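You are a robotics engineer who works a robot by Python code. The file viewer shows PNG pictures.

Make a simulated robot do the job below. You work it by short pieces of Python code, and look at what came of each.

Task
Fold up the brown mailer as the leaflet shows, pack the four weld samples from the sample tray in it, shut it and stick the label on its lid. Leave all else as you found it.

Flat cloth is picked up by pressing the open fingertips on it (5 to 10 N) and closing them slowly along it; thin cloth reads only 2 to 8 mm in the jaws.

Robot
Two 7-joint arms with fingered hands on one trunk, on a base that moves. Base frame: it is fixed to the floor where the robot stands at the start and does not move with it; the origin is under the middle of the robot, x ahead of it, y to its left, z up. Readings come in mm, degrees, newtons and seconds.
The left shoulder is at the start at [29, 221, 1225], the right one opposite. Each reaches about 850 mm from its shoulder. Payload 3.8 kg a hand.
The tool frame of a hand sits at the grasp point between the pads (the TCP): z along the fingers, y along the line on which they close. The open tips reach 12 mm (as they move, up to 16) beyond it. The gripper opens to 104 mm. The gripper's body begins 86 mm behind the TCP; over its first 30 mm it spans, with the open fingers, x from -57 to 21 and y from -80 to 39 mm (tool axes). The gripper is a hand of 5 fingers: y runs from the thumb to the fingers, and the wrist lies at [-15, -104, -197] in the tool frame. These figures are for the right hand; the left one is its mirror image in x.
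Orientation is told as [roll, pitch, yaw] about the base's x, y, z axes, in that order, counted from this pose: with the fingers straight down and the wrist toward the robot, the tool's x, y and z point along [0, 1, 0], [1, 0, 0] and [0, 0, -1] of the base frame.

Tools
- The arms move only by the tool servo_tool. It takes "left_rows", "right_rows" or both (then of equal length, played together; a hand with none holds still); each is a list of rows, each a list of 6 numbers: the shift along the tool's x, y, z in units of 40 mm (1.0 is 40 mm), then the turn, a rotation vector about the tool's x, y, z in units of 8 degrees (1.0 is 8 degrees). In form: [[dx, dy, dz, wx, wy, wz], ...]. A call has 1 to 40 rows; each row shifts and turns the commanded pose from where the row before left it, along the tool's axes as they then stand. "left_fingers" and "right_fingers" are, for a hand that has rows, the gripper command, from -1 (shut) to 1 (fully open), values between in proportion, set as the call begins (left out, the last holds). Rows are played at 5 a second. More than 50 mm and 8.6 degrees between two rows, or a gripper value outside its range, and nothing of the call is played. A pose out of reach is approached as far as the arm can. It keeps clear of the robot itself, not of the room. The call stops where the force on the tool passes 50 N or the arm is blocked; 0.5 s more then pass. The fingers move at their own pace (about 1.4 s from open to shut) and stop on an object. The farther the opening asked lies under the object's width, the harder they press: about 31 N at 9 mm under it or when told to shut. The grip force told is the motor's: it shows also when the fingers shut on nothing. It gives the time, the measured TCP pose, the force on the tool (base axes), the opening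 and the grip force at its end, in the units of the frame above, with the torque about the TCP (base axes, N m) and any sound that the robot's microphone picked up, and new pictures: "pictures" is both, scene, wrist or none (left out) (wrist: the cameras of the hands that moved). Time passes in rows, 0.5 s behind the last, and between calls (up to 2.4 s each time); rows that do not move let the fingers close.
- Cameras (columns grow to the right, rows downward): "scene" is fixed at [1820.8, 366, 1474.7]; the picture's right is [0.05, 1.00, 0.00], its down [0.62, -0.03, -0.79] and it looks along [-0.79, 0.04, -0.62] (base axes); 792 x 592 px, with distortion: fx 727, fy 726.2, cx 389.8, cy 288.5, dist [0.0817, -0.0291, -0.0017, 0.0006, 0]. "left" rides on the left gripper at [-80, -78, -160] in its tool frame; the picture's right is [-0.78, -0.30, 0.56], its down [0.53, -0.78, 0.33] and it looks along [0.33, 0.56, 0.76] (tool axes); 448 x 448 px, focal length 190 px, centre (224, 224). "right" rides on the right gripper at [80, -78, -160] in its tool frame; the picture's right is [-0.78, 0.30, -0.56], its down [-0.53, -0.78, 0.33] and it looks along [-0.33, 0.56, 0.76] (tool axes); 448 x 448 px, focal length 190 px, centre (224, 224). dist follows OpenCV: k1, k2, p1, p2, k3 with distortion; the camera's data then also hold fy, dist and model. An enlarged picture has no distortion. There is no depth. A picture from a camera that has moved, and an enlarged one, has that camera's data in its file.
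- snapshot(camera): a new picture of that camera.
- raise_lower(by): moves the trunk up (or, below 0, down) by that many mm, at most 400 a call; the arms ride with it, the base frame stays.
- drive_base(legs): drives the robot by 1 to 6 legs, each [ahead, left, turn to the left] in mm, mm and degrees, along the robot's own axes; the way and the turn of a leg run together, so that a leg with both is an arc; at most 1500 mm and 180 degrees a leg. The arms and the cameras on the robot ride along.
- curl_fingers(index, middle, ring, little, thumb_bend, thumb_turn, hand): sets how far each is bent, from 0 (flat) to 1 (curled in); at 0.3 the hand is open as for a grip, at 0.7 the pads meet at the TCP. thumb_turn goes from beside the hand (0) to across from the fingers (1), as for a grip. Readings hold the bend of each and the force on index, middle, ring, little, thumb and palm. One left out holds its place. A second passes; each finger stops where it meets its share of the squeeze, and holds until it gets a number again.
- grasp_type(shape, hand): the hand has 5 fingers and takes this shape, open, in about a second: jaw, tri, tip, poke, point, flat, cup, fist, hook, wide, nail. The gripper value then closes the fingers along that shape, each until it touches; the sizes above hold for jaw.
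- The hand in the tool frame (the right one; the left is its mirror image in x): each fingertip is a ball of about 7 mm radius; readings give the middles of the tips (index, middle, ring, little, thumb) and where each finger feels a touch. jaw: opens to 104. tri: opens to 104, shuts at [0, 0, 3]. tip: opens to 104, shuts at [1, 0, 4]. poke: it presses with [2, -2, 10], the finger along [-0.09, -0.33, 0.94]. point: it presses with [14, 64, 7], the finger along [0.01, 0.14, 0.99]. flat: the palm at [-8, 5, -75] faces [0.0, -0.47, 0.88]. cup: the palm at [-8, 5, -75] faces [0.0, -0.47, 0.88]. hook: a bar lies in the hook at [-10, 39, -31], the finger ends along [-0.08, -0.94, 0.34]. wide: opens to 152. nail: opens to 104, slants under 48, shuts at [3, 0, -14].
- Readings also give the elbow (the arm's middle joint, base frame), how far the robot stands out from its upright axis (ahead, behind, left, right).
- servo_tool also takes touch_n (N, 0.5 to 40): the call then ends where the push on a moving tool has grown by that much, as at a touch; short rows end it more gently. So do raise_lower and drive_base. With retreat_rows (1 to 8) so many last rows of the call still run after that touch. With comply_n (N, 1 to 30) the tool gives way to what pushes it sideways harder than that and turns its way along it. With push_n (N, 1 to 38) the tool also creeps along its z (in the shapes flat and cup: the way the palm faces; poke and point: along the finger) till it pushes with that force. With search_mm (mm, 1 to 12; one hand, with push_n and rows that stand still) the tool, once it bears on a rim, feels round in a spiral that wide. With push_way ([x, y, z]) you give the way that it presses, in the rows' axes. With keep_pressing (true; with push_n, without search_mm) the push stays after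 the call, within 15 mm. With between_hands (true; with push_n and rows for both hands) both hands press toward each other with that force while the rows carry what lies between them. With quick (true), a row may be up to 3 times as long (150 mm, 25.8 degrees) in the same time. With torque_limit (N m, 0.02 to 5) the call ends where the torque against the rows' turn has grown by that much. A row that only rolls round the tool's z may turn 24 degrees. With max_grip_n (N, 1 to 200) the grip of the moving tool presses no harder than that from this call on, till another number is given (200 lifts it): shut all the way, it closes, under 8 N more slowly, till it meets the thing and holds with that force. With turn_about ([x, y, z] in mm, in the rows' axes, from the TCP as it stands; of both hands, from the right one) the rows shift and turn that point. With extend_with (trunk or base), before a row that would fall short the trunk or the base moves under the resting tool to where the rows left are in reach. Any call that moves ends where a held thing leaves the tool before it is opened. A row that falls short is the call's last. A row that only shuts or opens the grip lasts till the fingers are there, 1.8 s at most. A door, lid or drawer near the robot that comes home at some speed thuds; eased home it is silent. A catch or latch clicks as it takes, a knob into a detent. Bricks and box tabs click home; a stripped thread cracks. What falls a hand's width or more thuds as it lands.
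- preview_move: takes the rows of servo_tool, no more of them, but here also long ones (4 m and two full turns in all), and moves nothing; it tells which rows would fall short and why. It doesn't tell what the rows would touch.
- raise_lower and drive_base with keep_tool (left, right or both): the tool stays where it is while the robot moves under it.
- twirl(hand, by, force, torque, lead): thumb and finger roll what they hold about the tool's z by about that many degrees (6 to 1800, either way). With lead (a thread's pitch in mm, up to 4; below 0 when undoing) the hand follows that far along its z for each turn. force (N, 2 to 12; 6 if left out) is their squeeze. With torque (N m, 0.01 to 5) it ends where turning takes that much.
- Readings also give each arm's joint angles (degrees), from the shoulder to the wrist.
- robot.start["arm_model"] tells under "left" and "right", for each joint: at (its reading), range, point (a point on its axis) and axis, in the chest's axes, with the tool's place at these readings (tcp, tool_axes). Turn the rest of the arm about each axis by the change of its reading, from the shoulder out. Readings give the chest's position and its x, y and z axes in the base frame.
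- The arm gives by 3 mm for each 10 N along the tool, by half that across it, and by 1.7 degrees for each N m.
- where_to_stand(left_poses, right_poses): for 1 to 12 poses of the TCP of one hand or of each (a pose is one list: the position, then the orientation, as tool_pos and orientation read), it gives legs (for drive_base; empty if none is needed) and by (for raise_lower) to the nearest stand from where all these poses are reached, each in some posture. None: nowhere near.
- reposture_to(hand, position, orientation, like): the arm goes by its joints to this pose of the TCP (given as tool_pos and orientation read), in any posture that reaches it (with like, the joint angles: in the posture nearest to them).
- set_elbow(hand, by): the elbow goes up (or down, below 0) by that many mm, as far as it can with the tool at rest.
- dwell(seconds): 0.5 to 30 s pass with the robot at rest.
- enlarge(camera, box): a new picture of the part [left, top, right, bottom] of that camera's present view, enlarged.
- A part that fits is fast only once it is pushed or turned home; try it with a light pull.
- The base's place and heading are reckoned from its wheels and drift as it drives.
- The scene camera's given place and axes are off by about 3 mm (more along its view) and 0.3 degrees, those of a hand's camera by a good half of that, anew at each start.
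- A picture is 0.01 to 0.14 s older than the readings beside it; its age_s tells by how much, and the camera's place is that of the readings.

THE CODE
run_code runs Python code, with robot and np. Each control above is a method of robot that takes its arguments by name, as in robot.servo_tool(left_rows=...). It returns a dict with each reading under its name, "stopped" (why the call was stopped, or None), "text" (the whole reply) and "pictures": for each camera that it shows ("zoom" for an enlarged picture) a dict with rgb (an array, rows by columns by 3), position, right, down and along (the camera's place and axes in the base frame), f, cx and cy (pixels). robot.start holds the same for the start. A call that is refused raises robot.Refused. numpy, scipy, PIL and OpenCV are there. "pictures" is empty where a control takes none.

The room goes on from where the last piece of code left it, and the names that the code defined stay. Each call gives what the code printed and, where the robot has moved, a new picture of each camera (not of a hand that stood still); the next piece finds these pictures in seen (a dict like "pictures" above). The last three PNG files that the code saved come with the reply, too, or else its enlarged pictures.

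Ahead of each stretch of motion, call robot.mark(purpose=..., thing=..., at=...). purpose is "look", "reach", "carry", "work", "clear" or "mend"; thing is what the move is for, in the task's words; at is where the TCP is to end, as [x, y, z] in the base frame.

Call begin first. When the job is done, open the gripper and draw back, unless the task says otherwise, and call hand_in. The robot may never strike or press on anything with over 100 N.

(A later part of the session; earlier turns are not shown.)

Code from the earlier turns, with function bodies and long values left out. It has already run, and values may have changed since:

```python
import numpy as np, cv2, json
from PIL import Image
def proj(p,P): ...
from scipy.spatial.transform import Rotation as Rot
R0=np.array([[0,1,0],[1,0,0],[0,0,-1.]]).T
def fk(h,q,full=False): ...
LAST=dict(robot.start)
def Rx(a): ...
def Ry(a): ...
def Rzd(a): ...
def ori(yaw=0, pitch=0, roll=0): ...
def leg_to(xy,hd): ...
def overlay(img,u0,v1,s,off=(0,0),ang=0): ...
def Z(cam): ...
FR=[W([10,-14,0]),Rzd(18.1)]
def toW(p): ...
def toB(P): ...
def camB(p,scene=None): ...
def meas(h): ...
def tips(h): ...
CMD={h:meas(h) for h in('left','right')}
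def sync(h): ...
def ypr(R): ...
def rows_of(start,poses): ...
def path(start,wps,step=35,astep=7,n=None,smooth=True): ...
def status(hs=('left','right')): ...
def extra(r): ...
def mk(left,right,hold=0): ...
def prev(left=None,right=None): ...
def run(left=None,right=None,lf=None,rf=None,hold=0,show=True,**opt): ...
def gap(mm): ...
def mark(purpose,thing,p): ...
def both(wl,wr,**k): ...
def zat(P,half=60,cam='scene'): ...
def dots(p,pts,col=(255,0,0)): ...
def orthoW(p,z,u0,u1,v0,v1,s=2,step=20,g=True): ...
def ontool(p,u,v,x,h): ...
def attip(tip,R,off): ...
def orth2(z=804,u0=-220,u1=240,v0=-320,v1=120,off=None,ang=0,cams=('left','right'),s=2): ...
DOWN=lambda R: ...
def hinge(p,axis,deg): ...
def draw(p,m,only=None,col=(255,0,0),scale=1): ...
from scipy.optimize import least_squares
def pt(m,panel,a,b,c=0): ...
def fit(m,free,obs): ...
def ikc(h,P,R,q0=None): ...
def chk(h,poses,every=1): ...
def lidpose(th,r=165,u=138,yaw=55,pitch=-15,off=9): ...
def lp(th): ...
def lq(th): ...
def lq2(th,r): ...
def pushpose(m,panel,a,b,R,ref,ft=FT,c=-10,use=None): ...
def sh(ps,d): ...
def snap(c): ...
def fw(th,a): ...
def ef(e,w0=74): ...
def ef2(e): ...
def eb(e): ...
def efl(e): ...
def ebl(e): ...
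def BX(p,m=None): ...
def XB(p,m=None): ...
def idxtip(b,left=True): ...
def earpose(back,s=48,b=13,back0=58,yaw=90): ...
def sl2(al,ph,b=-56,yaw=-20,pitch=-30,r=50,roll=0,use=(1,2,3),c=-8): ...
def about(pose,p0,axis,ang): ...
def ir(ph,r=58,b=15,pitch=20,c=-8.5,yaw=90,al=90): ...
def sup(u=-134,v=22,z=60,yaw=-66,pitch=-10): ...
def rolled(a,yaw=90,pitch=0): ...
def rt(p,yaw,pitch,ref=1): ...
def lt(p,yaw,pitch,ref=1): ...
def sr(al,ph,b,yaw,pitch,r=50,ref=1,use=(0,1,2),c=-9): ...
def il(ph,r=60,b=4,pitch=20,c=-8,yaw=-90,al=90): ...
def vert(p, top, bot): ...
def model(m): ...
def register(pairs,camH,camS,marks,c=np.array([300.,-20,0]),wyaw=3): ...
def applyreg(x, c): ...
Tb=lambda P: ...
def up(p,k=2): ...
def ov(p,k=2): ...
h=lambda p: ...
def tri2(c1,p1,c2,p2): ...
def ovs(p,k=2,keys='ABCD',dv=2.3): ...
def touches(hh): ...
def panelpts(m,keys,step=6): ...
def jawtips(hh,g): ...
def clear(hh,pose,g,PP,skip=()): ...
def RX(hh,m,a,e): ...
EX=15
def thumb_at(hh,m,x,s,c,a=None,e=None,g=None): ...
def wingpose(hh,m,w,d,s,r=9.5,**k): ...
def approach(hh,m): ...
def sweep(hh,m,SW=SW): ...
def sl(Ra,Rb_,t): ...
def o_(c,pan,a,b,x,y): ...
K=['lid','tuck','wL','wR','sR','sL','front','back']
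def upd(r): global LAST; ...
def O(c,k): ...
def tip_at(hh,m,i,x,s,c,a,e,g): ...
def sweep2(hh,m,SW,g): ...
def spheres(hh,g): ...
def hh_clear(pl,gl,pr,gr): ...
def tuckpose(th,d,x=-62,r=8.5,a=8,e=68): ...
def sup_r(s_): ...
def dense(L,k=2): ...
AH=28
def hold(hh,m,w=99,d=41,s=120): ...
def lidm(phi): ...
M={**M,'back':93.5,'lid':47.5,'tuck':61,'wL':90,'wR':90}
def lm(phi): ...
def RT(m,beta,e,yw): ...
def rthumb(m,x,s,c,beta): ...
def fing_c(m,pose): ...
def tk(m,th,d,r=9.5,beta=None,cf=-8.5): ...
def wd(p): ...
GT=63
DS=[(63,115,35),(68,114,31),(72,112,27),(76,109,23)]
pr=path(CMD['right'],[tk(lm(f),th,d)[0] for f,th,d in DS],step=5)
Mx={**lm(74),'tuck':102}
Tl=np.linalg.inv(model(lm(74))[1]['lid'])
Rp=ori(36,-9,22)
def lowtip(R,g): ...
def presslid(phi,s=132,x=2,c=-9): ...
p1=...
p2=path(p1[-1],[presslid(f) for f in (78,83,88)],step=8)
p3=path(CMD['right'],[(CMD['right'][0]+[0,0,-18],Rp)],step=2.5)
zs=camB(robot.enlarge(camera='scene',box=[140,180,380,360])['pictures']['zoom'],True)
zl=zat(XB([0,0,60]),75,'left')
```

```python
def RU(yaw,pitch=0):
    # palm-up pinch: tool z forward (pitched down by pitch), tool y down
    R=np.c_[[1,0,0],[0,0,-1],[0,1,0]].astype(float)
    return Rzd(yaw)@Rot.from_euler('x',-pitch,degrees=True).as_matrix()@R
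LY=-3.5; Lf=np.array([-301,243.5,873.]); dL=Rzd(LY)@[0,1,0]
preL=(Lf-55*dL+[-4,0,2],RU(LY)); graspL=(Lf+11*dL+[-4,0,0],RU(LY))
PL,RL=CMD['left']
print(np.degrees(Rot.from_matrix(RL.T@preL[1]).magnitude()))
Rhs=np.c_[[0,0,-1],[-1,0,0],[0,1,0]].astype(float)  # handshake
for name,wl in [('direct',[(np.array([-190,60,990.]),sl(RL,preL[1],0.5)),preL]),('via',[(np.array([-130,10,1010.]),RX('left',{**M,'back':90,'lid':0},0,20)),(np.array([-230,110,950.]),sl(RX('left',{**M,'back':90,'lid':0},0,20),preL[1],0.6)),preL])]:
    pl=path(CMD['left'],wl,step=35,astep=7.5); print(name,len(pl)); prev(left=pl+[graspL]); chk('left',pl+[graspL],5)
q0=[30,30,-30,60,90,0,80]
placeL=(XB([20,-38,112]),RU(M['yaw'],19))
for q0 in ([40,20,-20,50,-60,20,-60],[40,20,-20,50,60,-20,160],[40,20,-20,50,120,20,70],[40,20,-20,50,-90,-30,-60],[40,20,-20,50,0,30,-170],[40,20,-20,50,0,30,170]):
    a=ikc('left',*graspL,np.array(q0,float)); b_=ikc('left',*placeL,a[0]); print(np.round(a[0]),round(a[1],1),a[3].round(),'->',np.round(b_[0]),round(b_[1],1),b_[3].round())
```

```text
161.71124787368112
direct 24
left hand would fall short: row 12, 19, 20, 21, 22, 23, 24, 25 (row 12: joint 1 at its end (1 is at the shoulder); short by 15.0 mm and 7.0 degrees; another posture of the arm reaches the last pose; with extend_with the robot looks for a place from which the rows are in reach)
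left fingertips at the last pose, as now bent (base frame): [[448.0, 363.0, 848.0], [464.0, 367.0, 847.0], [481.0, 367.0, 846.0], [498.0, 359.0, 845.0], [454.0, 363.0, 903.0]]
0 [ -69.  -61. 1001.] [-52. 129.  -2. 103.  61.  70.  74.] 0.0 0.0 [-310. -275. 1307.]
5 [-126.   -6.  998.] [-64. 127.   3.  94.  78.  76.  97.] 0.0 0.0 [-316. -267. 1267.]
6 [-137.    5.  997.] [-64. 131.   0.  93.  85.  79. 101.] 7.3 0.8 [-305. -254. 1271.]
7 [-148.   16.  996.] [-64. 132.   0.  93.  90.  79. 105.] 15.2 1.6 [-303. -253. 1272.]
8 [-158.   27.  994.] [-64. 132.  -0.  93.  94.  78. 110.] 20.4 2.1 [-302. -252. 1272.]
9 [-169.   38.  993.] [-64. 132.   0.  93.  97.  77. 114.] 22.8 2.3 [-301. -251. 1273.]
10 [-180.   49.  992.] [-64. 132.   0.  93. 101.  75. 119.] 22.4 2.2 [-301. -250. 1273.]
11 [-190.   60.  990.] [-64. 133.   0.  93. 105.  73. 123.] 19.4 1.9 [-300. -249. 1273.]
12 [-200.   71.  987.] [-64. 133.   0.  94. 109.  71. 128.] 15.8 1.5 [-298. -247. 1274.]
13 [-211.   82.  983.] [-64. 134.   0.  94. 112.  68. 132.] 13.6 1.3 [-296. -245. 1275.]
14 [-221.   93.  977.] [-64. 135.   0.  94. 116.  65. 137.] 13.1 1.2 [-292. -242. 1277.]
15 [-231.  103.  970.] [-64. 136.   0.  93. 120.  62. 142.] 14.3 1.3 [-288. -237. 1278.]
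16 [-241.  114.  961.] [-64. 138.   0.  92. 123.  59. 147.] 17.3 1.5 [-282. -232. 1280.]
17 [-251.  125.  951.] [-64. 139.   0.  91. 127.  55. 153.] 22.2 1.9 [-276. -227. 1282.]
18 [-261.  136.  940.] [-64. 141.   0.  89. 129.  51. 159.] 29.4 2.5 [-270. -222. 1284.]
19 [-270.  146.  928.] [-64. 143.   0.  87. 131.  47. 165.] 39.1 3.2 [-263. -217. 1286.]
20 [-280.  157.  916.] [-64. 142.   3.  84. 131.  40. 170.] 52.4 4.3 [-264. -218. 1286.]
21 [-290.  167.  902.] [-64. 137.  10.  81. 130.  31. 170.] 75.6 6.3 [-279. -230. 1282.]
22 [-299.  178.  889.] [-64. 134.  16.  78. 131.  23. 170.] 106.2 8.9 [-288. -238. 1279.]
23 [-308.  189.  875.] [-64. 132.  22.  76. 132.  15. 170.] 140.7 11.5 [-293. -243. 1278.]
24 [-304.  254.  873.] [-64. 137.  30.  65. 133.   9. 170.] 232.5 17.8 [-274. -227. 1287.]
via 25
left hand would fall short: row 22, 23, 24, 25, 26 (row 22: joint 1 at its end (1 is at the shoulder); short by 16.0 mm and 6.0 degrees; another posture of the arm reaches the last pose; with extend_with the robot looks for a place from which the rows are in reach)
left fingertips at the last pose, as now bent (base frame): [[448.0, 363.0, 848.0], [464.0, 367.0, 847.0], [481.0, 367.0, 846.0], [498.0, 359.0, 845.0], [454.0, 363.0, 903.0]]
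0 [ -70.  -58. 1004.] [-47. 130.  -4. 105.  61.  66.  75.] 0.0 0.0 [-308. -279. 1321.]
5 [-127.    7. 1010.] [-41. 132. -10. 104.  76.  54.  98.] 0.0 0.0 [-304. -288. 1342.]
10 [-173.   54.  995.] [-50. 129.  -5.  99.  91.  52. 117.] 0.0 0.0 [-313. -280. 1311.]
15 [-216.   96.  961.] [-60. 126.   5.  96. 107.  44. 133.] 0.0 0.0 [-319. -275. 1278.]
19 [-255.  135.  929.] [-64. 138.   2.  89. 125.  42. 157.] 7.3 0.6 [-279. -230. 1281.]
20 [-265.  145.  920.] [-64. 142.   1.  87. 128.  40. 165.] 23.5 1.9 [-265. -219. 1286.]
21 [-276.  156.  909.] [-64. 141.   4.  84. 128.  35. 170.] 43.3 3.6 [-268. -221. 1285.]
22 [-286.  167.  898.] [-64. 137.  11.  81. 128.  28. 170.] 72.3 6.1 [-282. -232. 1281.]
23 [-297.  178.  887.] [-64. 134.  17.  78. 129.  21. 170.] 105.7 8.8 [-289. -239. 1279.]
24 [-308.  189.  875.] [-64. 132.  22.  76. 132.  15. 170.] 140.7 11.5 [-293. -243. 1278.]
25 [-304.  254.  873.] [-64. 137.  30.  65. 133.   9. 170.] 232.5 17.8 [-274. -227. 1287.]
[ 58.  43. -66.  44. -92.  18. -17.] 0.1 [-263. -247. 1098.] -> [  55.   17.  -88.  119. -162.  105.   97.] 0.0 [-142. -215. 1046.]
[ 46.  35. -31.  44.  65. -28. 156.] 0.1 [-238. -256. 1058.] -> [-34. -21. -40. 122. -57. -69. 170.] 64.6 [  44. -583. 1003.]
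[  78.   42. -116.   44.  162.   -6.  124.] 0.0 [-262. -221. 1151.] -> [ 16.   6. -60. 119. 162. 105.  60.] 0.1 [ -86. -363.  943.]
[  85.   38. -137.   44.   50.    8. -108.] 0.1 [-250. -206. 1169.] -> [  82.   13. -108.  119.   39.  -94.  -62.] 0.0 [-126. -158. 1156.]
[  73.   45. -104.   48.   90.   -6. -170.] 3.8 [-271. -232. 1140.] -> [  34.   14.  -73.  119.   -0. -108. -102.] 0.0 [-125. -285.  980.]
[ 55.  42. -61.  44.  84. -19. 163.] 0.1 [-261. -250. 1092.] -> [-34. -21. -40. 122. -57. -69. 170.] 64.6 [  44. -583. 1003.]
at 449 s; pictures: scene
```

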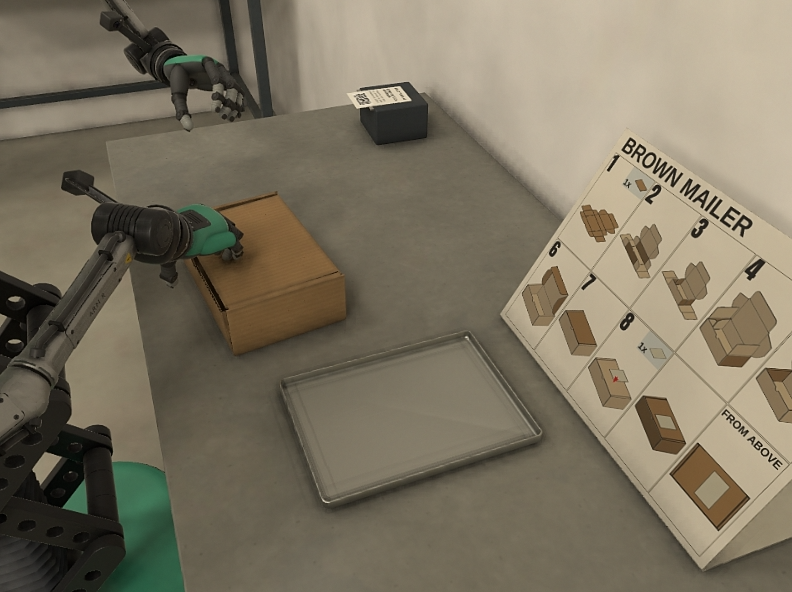

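```python
c_=toB(LAST['chest position']); Rc=FR[1].T@np.array(LAST['chest axes']).T
def fkw(hh,q):
    o=fk(hh,q,True); return Rc@o[0]+c_,Rc@o[1],[Rc@p_+c_ for p_ in o[2]]
q_now=np.array(LAST['left_joint angles'])
hiL=(np.array([-290,150,950.]),RU(LY,0))
def simjoint(qa,qb,g=41):
    out=[]
    for t in np.linspace(0,1,11):
        P,R,pts=fkw('left',qa+(qb-qa)*t); L=spheres('left',g); C=P+L[:,:3]@R.T
        out.append((P.round().tolist(),int((C[:,2]-L[:,3]).min()),int((C[:,0]+L[:,3]).max()),pts[3].round().tolist()))
    return out
for q0 in ([58,43,-66,44,-92,18,-17],[46,35,-31,44,65,-28,156],[78,42,-116,44,162,-6,124],[20,60,-30,80,100,-20,140]):
    q,ep,er,el=ikc('left',*hiL,np.array(q0,float)); print(np.round(q),round(ep,1))
    for o in simjoint(q_now,q)[1:]: print('   ',o)
```

```text
[  56.   73.  -73.   92. -133.   22.   38.] 0.0
    ([-110.0, -97.0, 980.0], 955, -81, [-327.0, -314.0, 1326.0])
    ([-166.0, -117.0, 952.0], 929, -129, [-343.0, -350.0, 1325.0])
    ([-223.0, -129.0, 920.0], 901, -177, [-355.0, -382.0, 1313.0])
    ([-275.0, -131.0, 889.0], 875, -223, [-365.0, -406.0, 1293.0])
    ([-318.0, -118.0, 862.0], 846, -253, [-371.0, -421.0, 1267.0])
    ([-349.0, -88.0, 845.0], 822, -270, [-374.0, -426.0, 1239.0])
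    ([-364.0, -41.0, 842.0], 813, -278, [-374.0, -420.0, 1212.0])
    ([-361.0, 20.0, 858.0], 819, -276, [-370.0, -404.0, 1189.0])
    ([-337.0, 87.0, 894.0], 847, -263, [-364.0, -380.0, 1173.0])
    ([-290.0, 150.0, 950.0], 893, -237, [-354.0, -351.0, 1165.0])
[ 14.  33.   5.  92.  41. -53. 170.] 0.1
    ([-97.0, -28.0, 1010.0], 987, -78, [-335.0, -317.0, 1307.0])
    ([-141.0, 11.0, 1022.0], 993, -129, [-356.0, -355.0, 1286.0])
    ([-189.0, 43.0, 1033.0], 997, -170, [-369.0, -389.0, 1256.0])
    ([-236.0, 68.0, 1041.0], 997, -210, [-374.0, -415.0, 1219.0])
    ([-280.0, 87.0, 1042.0], 988, -249, [-370.0, -432.0, 1177.0])
    ([-315.0, 101.0, 1034.0], 969, -283, [-359.0, -438.0, 1132.0])
    ([-337.0, 113.0, 1018.0], 943, -304, [-341.0, -434.0, 1089.0])
    ([-342.0, 124.0, 996.0], 918, -296, [-315.0, -420.0, 1049.0])
    ([-327.0, 137.0, 971.0], 899, -275, [-283.0, -398.0, 1016.0])
    ([-290.0, 150.0, 950.0], 893, -237, [-245.0, -369.0, 993.0])
[ 118.   64. -145.   92.  162.   12.  123.] 83.6
    ([-160.0, -15.0, 1037.0], 1013, -146, [-331.0, -331.0, 1334.0])
    ([-260.0, 9.0, 1066.0], 1037, -239, [-350.0, -381.0, 1330.0])
    ([-343.0, 12.0, 1072.0], 1026, -313, [-363.0, -420.0, 1306.0])
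    ([-395.0, 12.0, 1053.0], 993, -357, [-371.0, -441.0, 1272.0])
    ([-410.0, 22.0, 1019.0], 945, -355, [-374.0, -441.0, 1236.0])
    ([-392.0, 49.0, 985.0], 902, -326, [-374.0, -423.0, 1208.0])
    ([-353.0, 86.0, 965.0], 880, -291, [-369.0, -393.0, 1194.0])
    ([-307.0, 124.0, 964.0], 884, -260, [-361.0, -356.0, 1198.0])
    ([-271.0, 157.0, 983.0], 909, -227, [-351.0, -324.0, 1222.0])
    ([-259.0, 182.0, 1021.0], 954, -211, [-338.0, -302.0, 1263.0])
[ 14.  33.   5.  92.  41. -53. 170.] 0.1
    ([-97.0, -28.0, 1010.0], 987, -78, [-335.0, -317.0, 1307.0])
    ([-141.0, 11.0, 1022.0], 993, -129, [-356.0, -355.0, 1286.0])
    ([-189.0, 43.0, 1033.0], 997, -170, [-369.0, -389.0, 1256.0])
    ([-236.0, 68.0, 1041.0], 997, -210, [-374.0, -415.0, 1219.0])
    ([-280.0, 87.0, 1042.0], 988, -249, [-370.0, -432.0, 1177.0])
    ([-315.0, 101.0, 1034.0], 969, -283, [-359.0, -438.0, 1132.0])
    ([-337.0, 113.0, 1018.0], 943, -304, [-341.0, -434.0, 1089.0])
    ([-342.0, 124.0, 996.0], 918, -297, [-315.0, -420.0, 1049.0])
    ([-327.0, 137.0, 971.0], 899, -275, [-283.0, -398.0, 1017.0])
    ([-290.0, 150.0, 950.0], 893, -237, [-245.0, -369.0, 993.0])
at 449 s; pictures: none, as the robot has not moved
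```

```python
def evalj(qa,qb):
    Ps=[];low=1e9
    for t in np.linspace(0,1,15):
        P,R,pts=fkw('left',qa+(qb-qa)*t); L=spheres('left',41); C=P+L[:,:3]@R.T; Ps.append(P); low=min(low,(C[:,2]-L[:,3]).min())
    Ps=np.array(Ps); a,b=Ps[0],Ps[-1]; t=np.clip((Ps-a)@(b-a)/((b-a)@(b-a)),0,1)
    return int(np.linalg.norm(Ps-a-t[:,None]*(b-a),axis=1).max()),int(min(a[2],b[2])-Ps[:,2].min()),int(low)
RXu=RX('left',{**M,'back':90,'lid':0},AH,EX)
res=[]
for sp,sR in [(PL,RL),(np.array([-110,-10,1060.]),RXu),(np.array([-130,30,1100.]),RXu)]:
    qa=ikc('left',sp,sR,q_now)[0]
    for ev,ez,ep_ in [(190,900,0),(180,930,0),(200,960,0),(180,930,15),(160,900,20),(200,1000,0)]:
        for q0 in ([40,35,-20,60,-110,30,0],[58,43,-66,60,-92,18,-17],[80,50,-110,60,-60,10,-40]):
            qb,e1,e2,el=ikc('left',np.array([-303,ev,ez*1.]),RU(LY,ep_),np.array(q0,float))
            if e1<1: res.append((evalj(qa,qb),sp.round().tolist(),(ev,ez,ep_),np.round(qb).tolist()))
res.sort(key=lambda x:x[0][1])
for x in res[:16]: print(x)
```

```text
((162, 45, 822), [-58.0, -73.0, 1001.0], (160, 900, 20), [38.0, 54.0, -35.0, 77.0, -121.0, 56.0, 4.0])
((232, 52, 818), [-110.0, -10.0, 1060.0], (160, 900, 20), [38.0, 54.0, -35.0, 77.0, -121.0, 56.0, 4.0])
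((181, 54, 807), [-58.0, -73.0, 1001.0], (190, 900, 0), [30.0, 50.0, -30.0, 74.0, -125.0, 30.0, 1.0])
((261, 54, 816), [-130.0, 30.0, 1100.0], (160, 900, 20), [38.0, 54.0, -35.0, 77.0, -121.0, 56.0, 4.0])
((165, 57, 839), [-58.0, -73.0, 1001.0], (180, 930, 15), [40.0, 54.0, -34.0, 76.0, -122.0, 53.0, 4.0])
((252, 62, 801), [-110.0, -10.0, 1060.0], (190, 900, 0), [30.0, 50.0, -30.0, 74.0, -125.0, 30.0, 1.0])
((238, 65, 835), [-110.0, -10.0, 1060.0], (180, 930, 15), [40.0, 54.0, -34.0, 76.0, -122.0, 53.0, 4.0])
((284, 66, 798), [-130.0, 30.0, 1100.0], (190, 900, 0), [30.0, 50.0, -30.0, 74.0, -125.0, 30.0, 1.0])
((269, 67, 833), [-130.0, 30.0, 1100.0], (180, 930, 15), [40.0, 54.0, -34.0, 76.0, -122.0, 53.0, 4.0])
((174, 68, 827), [-58.0, -73.0, 1001.0], (180, 930, 0), [29.0, 55.0, -29.0, 80.0, -126.0, 33.0, 6.0])
((300, 69, 802), [-130.0, 30.0, 1100.0], (160, 900, 20), [64.0, 64.0, -76.0, 77.0, -106.0, 42.0, 12.0])
((205, 70, 801), [-58.0, -73.0, 1001.0], (160, 900, 20), [64.0, 64.0, -76.0, 77.0, -106.0, 42.0, 12.0])
((274, 71, 801), [-110.0, -10.0, 1060.0], (160, 900, 20), [64.0, 64.0, -76.0, 77.0, -106.0, 42.0, 12.0])
((242, 74, 823), [-110.0, -10.0, 1060.0], (180, 930, 0), [29.0, 55.0, -29.0, 80.0, -126.0, 33.0, 6.0])
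((270, 74, 820), [-130.0, 30.0, 1100.0], (180, 930, 0), [29.0, 55.0, -29.0, 80.0, -126.0, 33.0, 6.0])
((176, 79, 848), [-58.0, -73.0, 1001.0], (200, 960, 0), [35.0, 54.0, -30.0, 78.0, -125.0, 37.0, 4.0])
at 449 s; pictures: none, as the robot has not moved
```

```python
for qI in ([25,55,-30,85,-70,12,70],[30,60,-35,90,-80,10,50],[35,60,-35,88,-85,8,25],[40,60,-40,85,-90,5,0],[40,65,-40,85,-90,-5,-10],[45,65,-45,85,-90,10,-17]):
    qI=np.array(qI,float); P,R,pts=fkw('left',qI)
    print(qI,P.round(),'z_t',R[:,2].round(2),'y_t',R[:,1].round(2),'to pre',np.degrees(Rot.from_matrix(R.T@preL[1]).magnitude()).round(),evalj(q_now,qI),pts[3].round())
```

```text
[ 25.  55. -30.  85. -70.  12.  70.] [-220.  168.  931.] z_t [-0.22  0.83 -0.52] y_t [0.87 0.41 0.29] to pre 118.0 (139, 43, 866) [-313. -355. 1068.]
[ 30.  60. -35.  90. -80.  10.  50.] [-220.  180.  990.] z_t [-0.27  0.95 -0.15] y_t [ 0.96  0.24 -0.16] to pre 84.0 (160, 90, 883) [-327. -351. 1093.]
[ 35.  60. -35.  88. -85.   8.  25.] [-244.  205. 1062.] z_t [-0.22  0.95  0.23] y_t [ 0.79  0.31 -0.53] to pre 59.0 (173, 77, 909) [-327. -340. 1101.]
[ 40.  60. -40.  85. -90.   5.   0.] [-248.  217. 1088.] z_t [-0.01  0.89  0.46] y_t [ 0.45  0.42 -0.79] to pre 38.0 (199, 76, 907) [-327. -329. 1108.]
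[ 40.  65. -40.  85. -90.  -5. -10.] [-300.  204. 1141.] z_t [0.01 0.78 0.62] y_t [ 0.22  0.6  -0.76] to pre 40.0 (203, 65, 920) [-340. -343. 1126.]
[ 45.  65. -45.  85. -90.  10. -17.] [-260.  211. 1098.] z_t [0.21 0.88 0.42] y_t [ 0.13  0.4  -0.91] to pre 27.0 (195, 64, 917) [-339. -334. 1133.]
at 449 s; pictures: none, as the robot has not moved
```

```python
P,R=meas('right')
waitR=(XB([175,15,150]),ori(75,0))
pr=path(CMD['right'],[(P+[4,2,32],R),(P+[70,50,62],sl(R,waitR[1],0.5)),waitR],step=32,astep=7)
r=prev(right=pr)
mark('clear','mailer lid',waitR[0])
if r['text'].startswith('every row'):
    r=run(right=pr,rf=gap(25))
    zs=camB(robot.enlarge(camera='scene',box=[140,180,380,360])['pictures']['zoom'],True); Image.fromarray(zs['rgb']).save('z.png')
    zl=zat(XB([0,0,60]),75,'left'); Image.fromarray(cv2.resize(zl['rgb'],None,fx=1.8,fy=1.8,interpolation=cv2.INTER_CUBIC)).save('l.png')
    Image.fromarray(up(snap('right'),2)).save('r.png')
```

```text
every row is in reach
right fingertips at the last pose, as now bent (base frame): [[1076.0, 280.0, 946.0], [1074.0, 297.0, 945.0], [1074.0, 314.0, 949.0], [1070.0, 328.0, 961.0], [1152.0, 290.0, 947.0]]
  >> None | right joints allow a turn about the tool's z of: [110.0, -150.0]
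right tcp [300.3 -14.7 950.6] ypr [75.4  0.2  1.2] cmd-err [-0.4 -0.7 -2.4] F [-0.1  0.1 -0.4] gap 25.1 ff [0.0, 0.0, 0.0, 0.0, 0.0, 0.0] elbow [ 579. -294. 1085.] q [ 39.  52. -36. 107.  86. -75. -38.]
    idx [279.7 -15.2 946.9] mid [284.4   1.1 946.2] ring [287.4  16.4 950. ] thumb [320.3 -20.2 947.2]
at 451 s; pictures: scene, right, z.png, l.png, r.png
```

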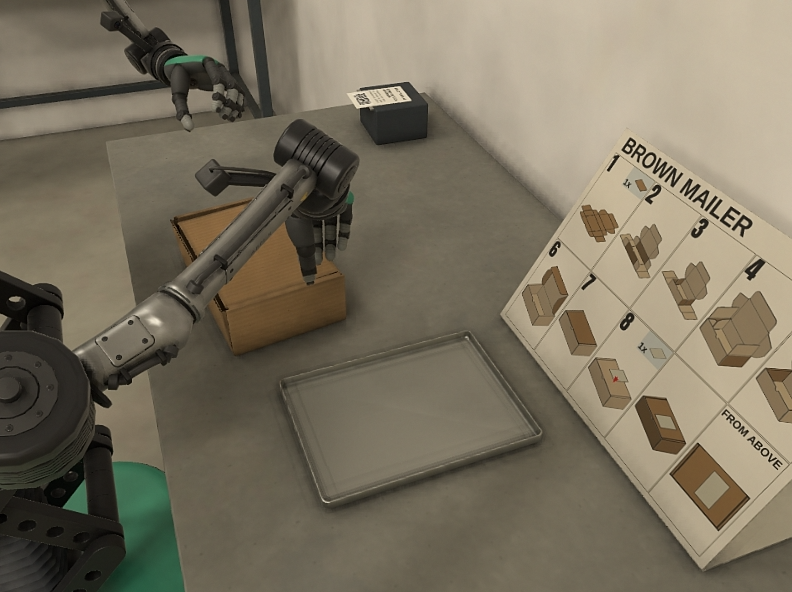

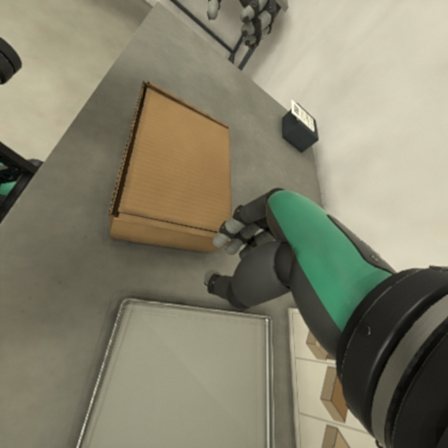

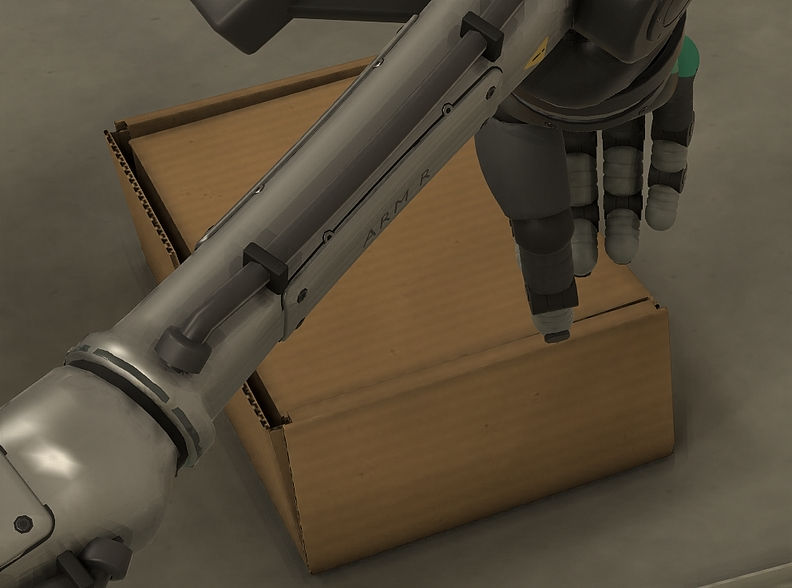

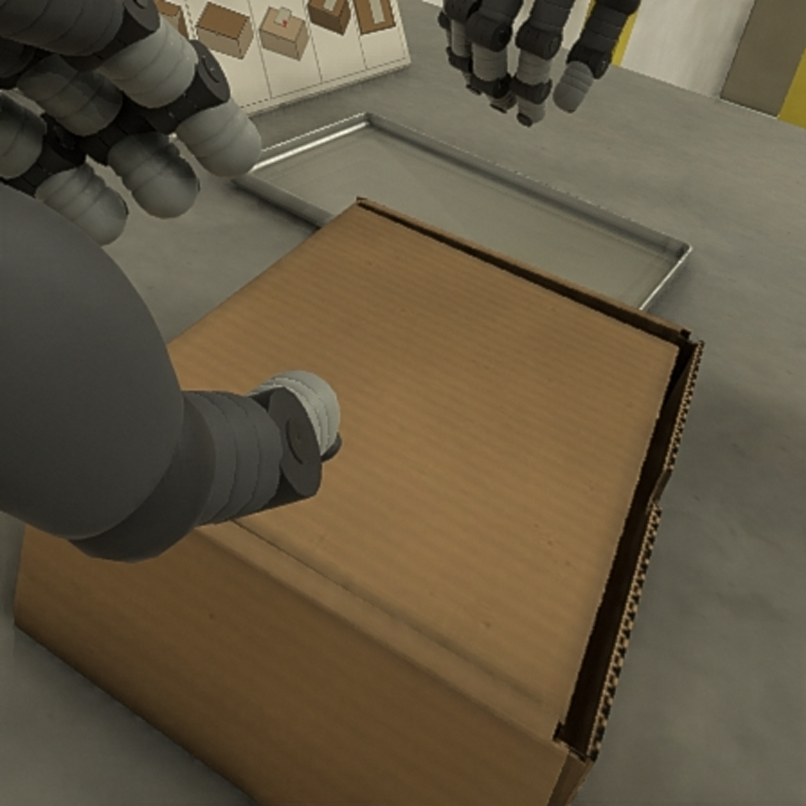

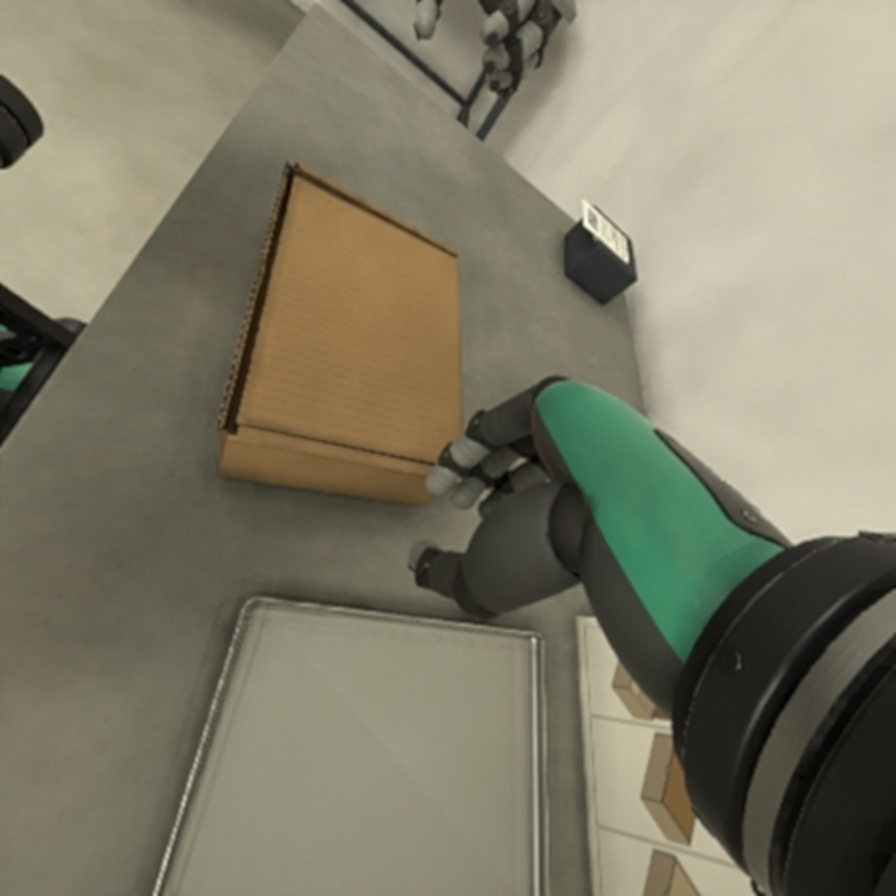

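```python
def rpy_of(Rw):
    Rb_=FR[1]@Rw
    return Rot.from_matrix(Rb_@R0.T).as_euler('xyz',degrees=True)
print(rpy_of(meas('left')[1]),LAST['left_orientation'])
q_now=np.array(LAST['left_joint angles']); c_=toB(LAST['chest position']); Rc=FR[1].T@np.array(LAST['chest axes']).T
for qI in ([22,55,-28,88,-70,12,70],[22,58,-28,92,-72,12,66],[25,58,-30,90,-80,16,66],[20,55,-25,90,-85,18,70]):
    qI=np.array(qI,float); P,R,pts=fkw('left',qI); print(qI,P.round(),np.degrees(Rot.from_matrix(R.T@preL[1]).magnitude()).round(),evalj(q_now,qI))
```

```text
[-58.2 -28.7  82.3] [-58.2, -28.7, 82.3]
[ 22.  55. -28.  88. -70.  12.  70.] [-204.  158.  931.] 119.0 (136, 44, 865)
[ 22.  58. -28.  92. -72.  12.  66.] [-199.  154.  957.] 110.0 (136, 59, 878)
[ 25.  58. -30.  90. -80.  16.  66.] [-207.  159.  951.] 101.0 (144, 59, 873)
[ 20.  55. -25.  90. -85.  18.  70.] [-206.  148.  926.] 103.0 (139, 47, 860)
at 451 s; pictures: none, as the robot has not moved
```

```python
qI=np.array([22,55,-28,88,-76,15,70.]); P,R,pts=fkw('left',qI); print(P,evalj(q_now,qI))
mark('reach','label',P)
try:
    r=upd(robot.reposture_to(hand='left',position=[float(x) for x in toW(P)],orientation=[float(x) for x in rpy_of(R)],like=[float(x) for x in qI])); extra(r); sync('left'); status(['left'])
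    Image.fromarray(up(snap('left'),2)).save('l.png')
except robot.Refused as ex: print('refused',ex)
```

```text
[-202.82191315  153.54374054  922.7855586 ] (139, 43, 860)
left tcp [-201.9  154.   922.2] ypr [-69.6 -12.   59.1] cmd-err [0. 0. 0.] F [-0.5  0.7 -0.3] gap 41.2 ff [0.2, 0.0, 0.1, 0.1, 0.0, 0.1] elbow [-315. -362. 1066.] q [ 22.  55. -29.  88. -75.  14.  70.]
    idx [-175.7  163.9  920.5] mid [-180.8  171.   935.6] ring [-185.1  175.6  950.5] thumb [-227.7  147.2  914.4]
at 455 s; pictures: scene, left, l.png
```

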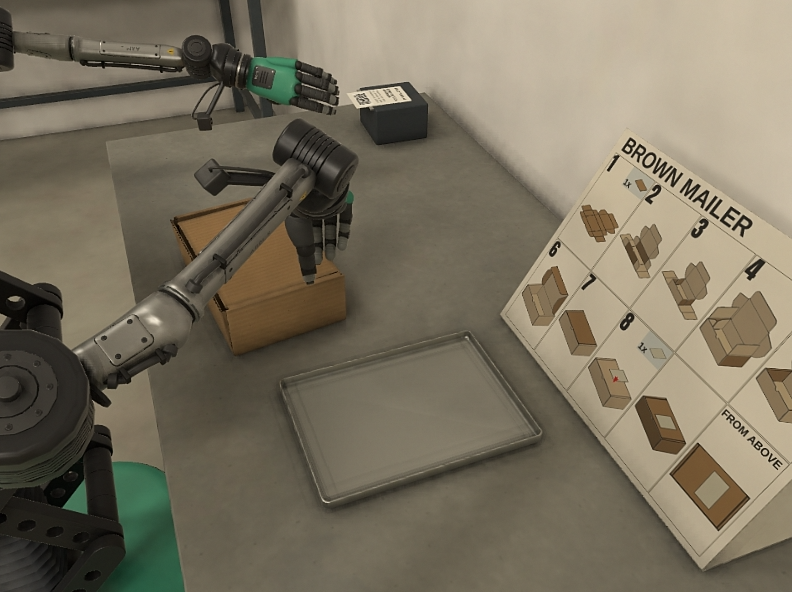

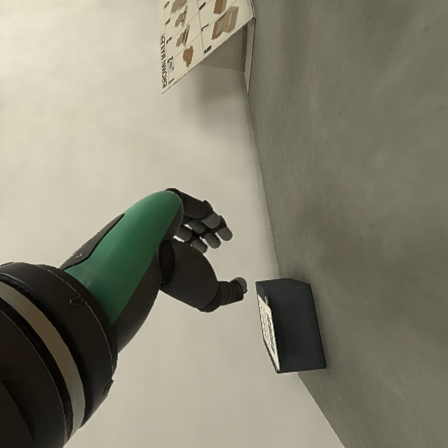

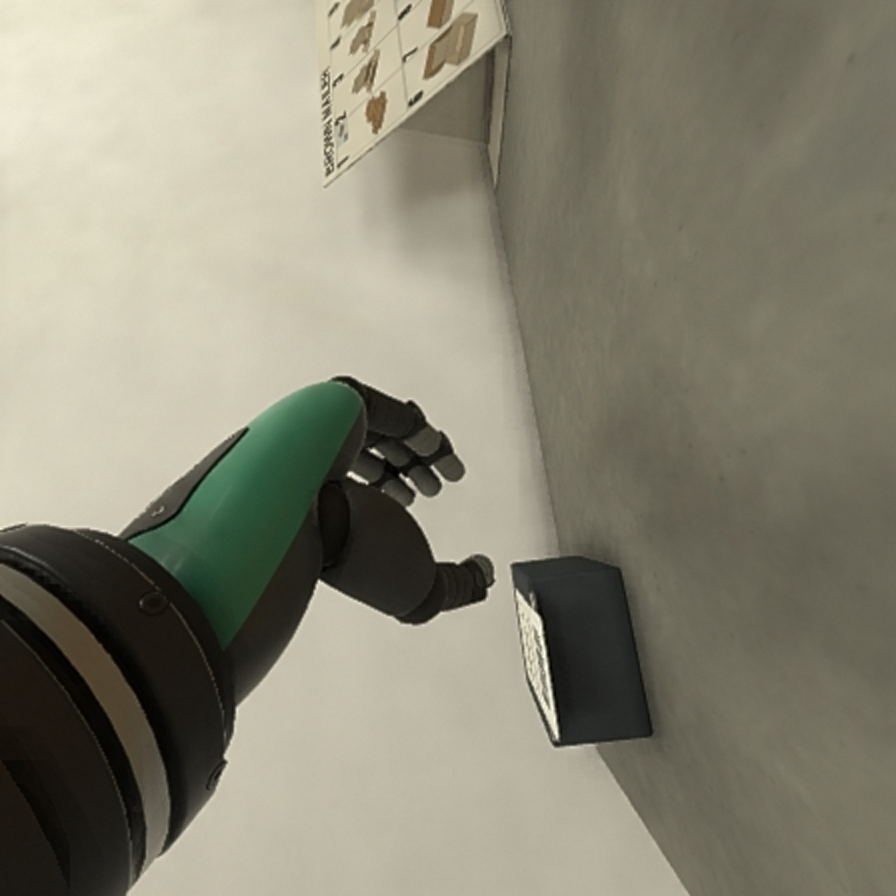

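```python
zl0=camB(robot.enlarge(camera='left',box=[230,268,345,383])['pictures']['zoom'],False); Image.fromarray(cv2.resize(zl0['rgb'],None,fx=2,fy=2,interpolation=cv2.INTER_CUBIC)).save('z.png')
P,R=CMD['left']
preL=(Lf-42*dL+[-4,0,2],RU(LY))
pl=path(CMD['left'],[(np.array([-262,165,905.]),sl(R,preL[1],0.6)),preL],step=25,astep=8)
lows=[]
for p_,r_ in pl:
    L=spheres('left',36); C=p_+L[:,:3]@r_.T; lows.append(int((C[:,2]-L[:,3]).min()))
print(len(pl),lows)
r=prev(left=pl+path(preL,[graspL],step=20))
if r['text'].startswith('every row') and min(lows)>812:
    mark('reach','label',graspL[0])
    r=run(left=pl,lf=gap(32))
    zl1=zat(Lf+40*dL,70,'left'); Image.fromarray(cv2.resize(zl1['rgb'],None,fx=2,fy=2,interpolation=cv2.INTER_CUBIC)).save('l.png')
    zs=camB(robot.enlarge(camera='scene',box=[290,55,442,169])['pictures']['zoom'],True); Image.fromarray(zs['rgb']).save('r.png')
```

```text
16 [893, 892, 892, 892, 893, 886, 880, 873, 867, 862, 855, 848, 841, 835, 829, 820]
every row is in reach
left fingertips at the last pose, as now bent (base frame): [[449.0, 360.0, 846.0], [465.0, 364.0, 845.0], [482.0, 364.0, 844.0], [499.0, 356.0, 843.0], [455.0, 361.0, 901.0]]
  >> None | left joints allow a turn about the tool's z of: [20.0, 0.0]
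left tcp [-308.5  200.5  875.2] ypr [151.1  89.8 -25.5] cmd-err [-1.  -1.1  0.2] F [-0.  -0.1 -0.5] gap 30.4 ff [0.0, 0.0, 0.0, 0.0, 0.1, 0.0] elbow [-302. -307. 1081.] q [  41.   53.  -50.   66. -117.   21.    2.]
    idx [-314.3  205.1  852.3] mid [-297.6  203.7  852.5] ring [-281.8  198.3  851.1] thumb [-308.   204.1  898.7]
at 459 s; pictures: scene, left, z.png, l.png, r.png
```

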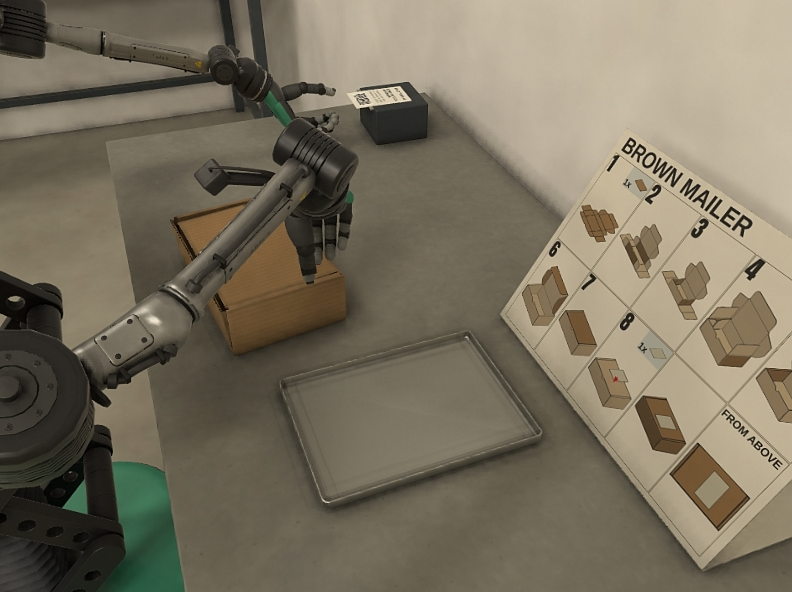

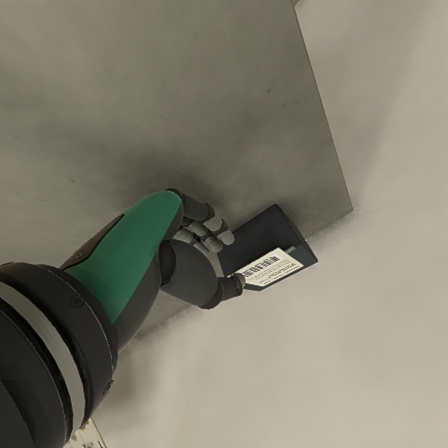

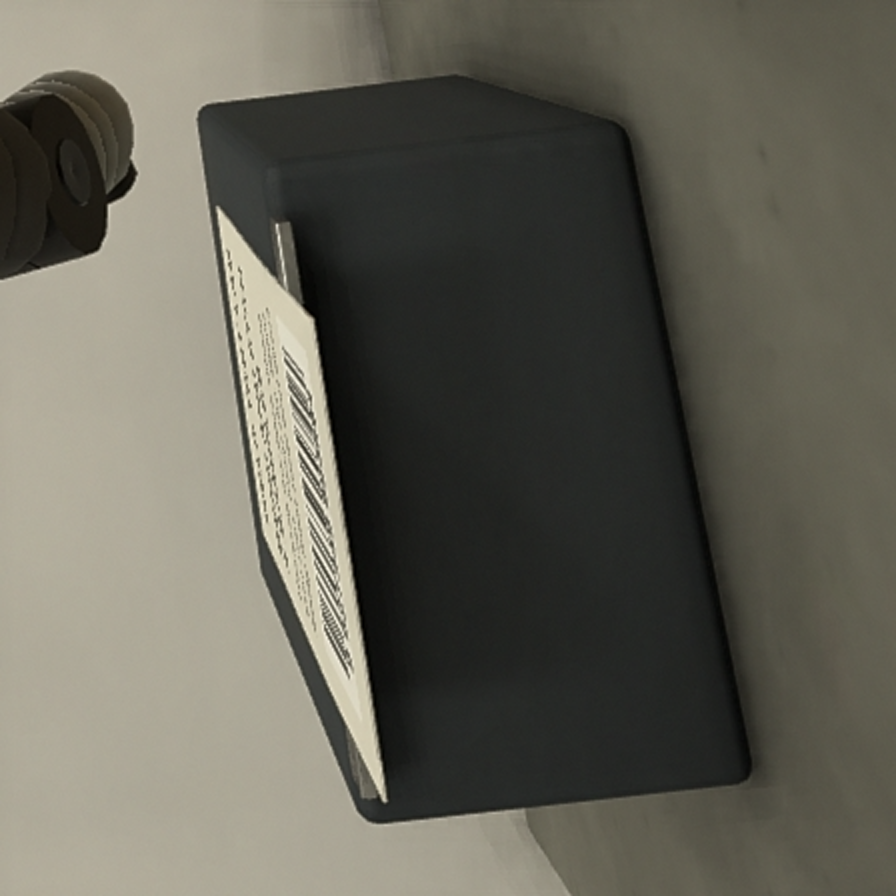

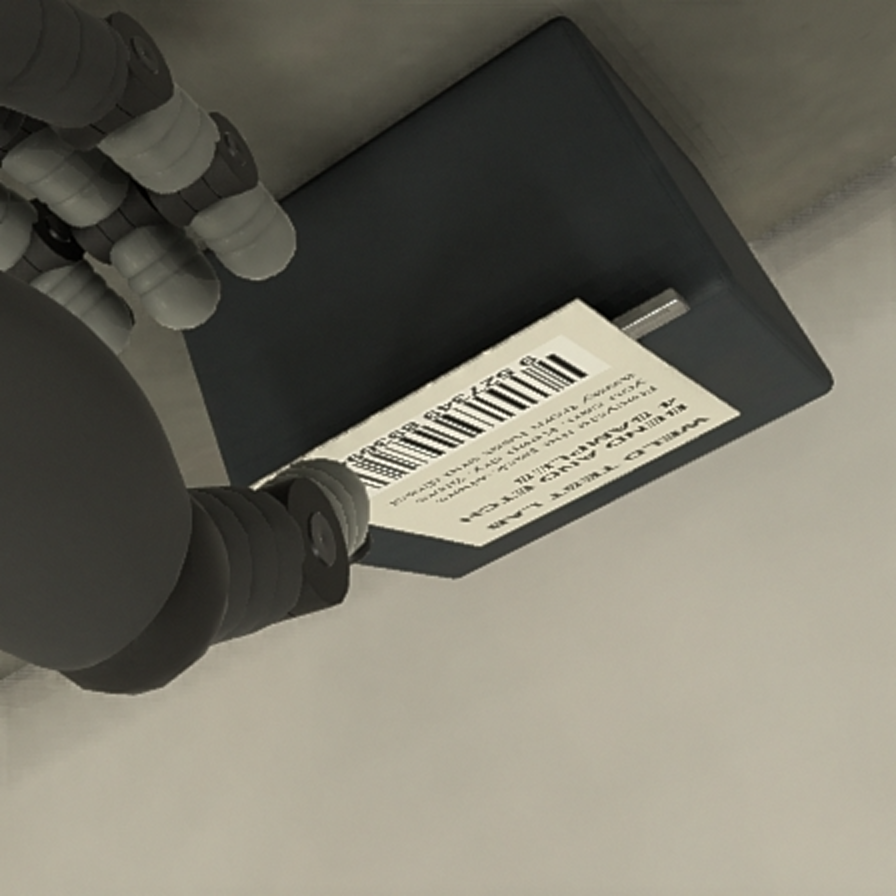

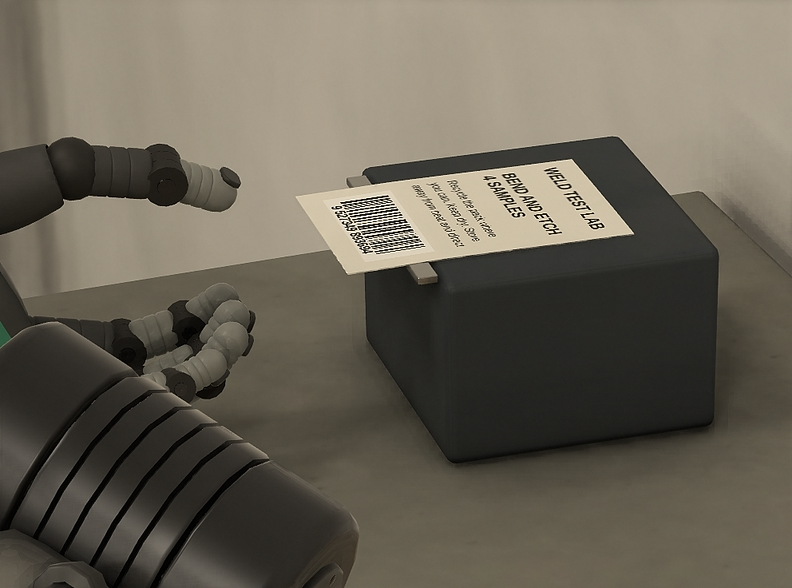

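```python
def hp(x,y): return ((x+.5)/2-.5,(y+.5)/2-.5)
def lab(x):
    c=np.array(x[:3]); R=Rzd(x[3]); w,l_=x[4]/2,x[5]
    return {'fl':c+R@[-w,0,0],'fr':c+R@[w,0,0],'br':c+R@[w,l_,0],'bl':c+R@[-w,l_,0]}
o0=[(zl0,'fl',hp(386,802)),(zl0,'fr',hp(314,318)),(zl0,'br',hp(217,206))]
o1=[(zl1,'fl',hp(578,299)),(zl1,'bl',hp(740,412)),(zl1,'br',hp(481,547))]
oS=[(zs,'fl',(295,196)),(zs,'fr',(347,274)),(zs,'br',(635,235)),(zs,'bl',(573,159))]
def fitlab(obs,x0=(-301,243,873,-3.5,75,114),fix=False):
    def res(x):
        xx=list(x)+([75,114] if fix else []); L=lab(xx)
        return np.concatenate([(proj(c,L[k])[0]-px)*np.linalg.norm(np.array(c['position'])-L[k])/c['f'] for c,k,px in obs])
    s=least_squares(res,x0[:4] if fix else x0); print(s.x.round(1),s.fun.round(1)); return s.x
xa=fitlab(o0+o1); xb=fitlab(o0+o1+oS); xc=fitlab(o1,fix=True); xd=fitlab(o0,fix=True); xe=fitlab(o0+o1,fix=True)
T=tips('left'); print('scene proj thumb/idx/mid',proj(zs,T[[4,0,1]]).round())
print('bar',tri2(zl0,hp(372,798),zl1,hp(672,291)))
```

```text
[-308.5  244.8  873.5   -3.    76.4  115.5] [ 0.2  0.4 -0.3  0.   1.  -0.4 -0.   1.2  0.2  0.3  0.  -0.5]
[-308.2  245.8  871.8   -3.3   76.4  115.2] [ 1.9 -1.1  1.4 -0.7  2.7 -1.6 -0.6  0.1 -1.4 -0.8 -1.2 -1.8 -0.7 -3.2
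  0.1 -2.8  0.6 -3.  -0.1 -3. ]
[-311.3  238.1  875.5   -3.3] [ 0.   0.3  0.4  0.1 -0.4 -0.4]
[-306.8  240.1  874.5   -2.9] [-0.1  0.1 -0.6 -0.   0.8 -0.1]
[-308.8  245.   873.6   -3.2] [-0.2 -0.5 -0.3  1.2  1.2  0.7 -0.2  1.6 -0.8  0.6  0.1 -0.8]
scene proj thumb/idx/mid [[213. 176.]
 [216. 285.]
 [226. 302.]]
bar (array([-357.3,  271.9,  871.5]), array([-0.4, -0.4, -1.2]))
at 459 s; pictures: none, as the robot has not moved
```

```python
LY=-3.1; dL=Rzd(LY)@[0,1,0]; Lf=np.array([-308.5,245,873.5])
graspL=(Lf+9.5*dL+[-3.5,0.5,-0.2],RU(LY))
mark('reach','label',graspL[0])
r=run(left=path(CMD['left'],[(graspL[0]-22*dL,graspL[1]),graspL],step=14,smooth=False))
print(meas('left')[0]-Lf)
P,R=meas('left')
if abs(P[2]-873.5)<2 and 6<(P-Lf)@dL<12:
    r=run(left=[CMD['left']],hold=5,lf=-1,max_grip_n=10)
    print(touches('left'),LAST['left_gripper_force'])
zl=zat(Lf+40*dL,70,'left'); Image.fromarray(cv2.resize(zl['rgb'],None,fx=2,fy=2,interpolation=cv2.INTER_CUBIC)).save('l.png')
zs=camB(robot.enlarge(camera='scene',box=[290,55,442,169])['pictures']['zoom'],True); Image.fromarray(zs['rgb']).save('z.png')
```

```text
>> None | left joints allow a turn about the tool's z of: [10.0, -20.0]
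left tcp [-312.2  254.7  872. ] ypr [150.9  89.8 -25.9] cmd-err [-0.7 -0.3 -1.3] F [-0.4 -0.3 -0.8] gap 30.4 ff [0.0, 0.1, 0.0, 0.0, 0.0, 0.1] elbow [-254. -253. 1082.] q [  52.   39.  -50.   42. -101.   23.  -22.]
    idx [-318.   259.3  849.1] mid [-301.3  257.9  849.3] ring [-285.5  252.6  847.9] thumb [-311.6  258.4  895.5]
[-3.67376584  9.7222816  -1.5       ]
  >> None | left_mean force: [0.01, 0.04, 0.17] | left_touch: [[-5.9, -2.1, 2.7], [10.8, -2.2, 3.6], -, -, [-0.2, -1.9, 3.5]] | right_mean force: [-0.11, 0.13, -0.34] | left joints allow a turn about the tool's z of: [10.0, -20.0]
left tcp [-312.2  255.3  872.5] ypr [151.8  89.9 -25. ] cmd-err [-0.7  0.3 -0.8] F [-0.1  0.1  1.6] gap 0.1 ff [3.9, 3.3, 0.1, 0.0, 8.4, 0.0] elbow [-253. -247. 1083.] q [  52.   39.  -50.   42. -101.   23.  -22.]
    idx [-317.8  259.   870.4] mid [-301.2  258.2  870. ] ring [-285.7  253.5  872.5] thumb [-312.2  257.1  880.3]
[array([-317.9,  258.3,  874.6]), array([-301.2,  258.2,  874.7]), None, None, array([-312.2,  258.8,  874.4])] 9.9
at 462 s; pictures: scene, left, l.png, z.png
```

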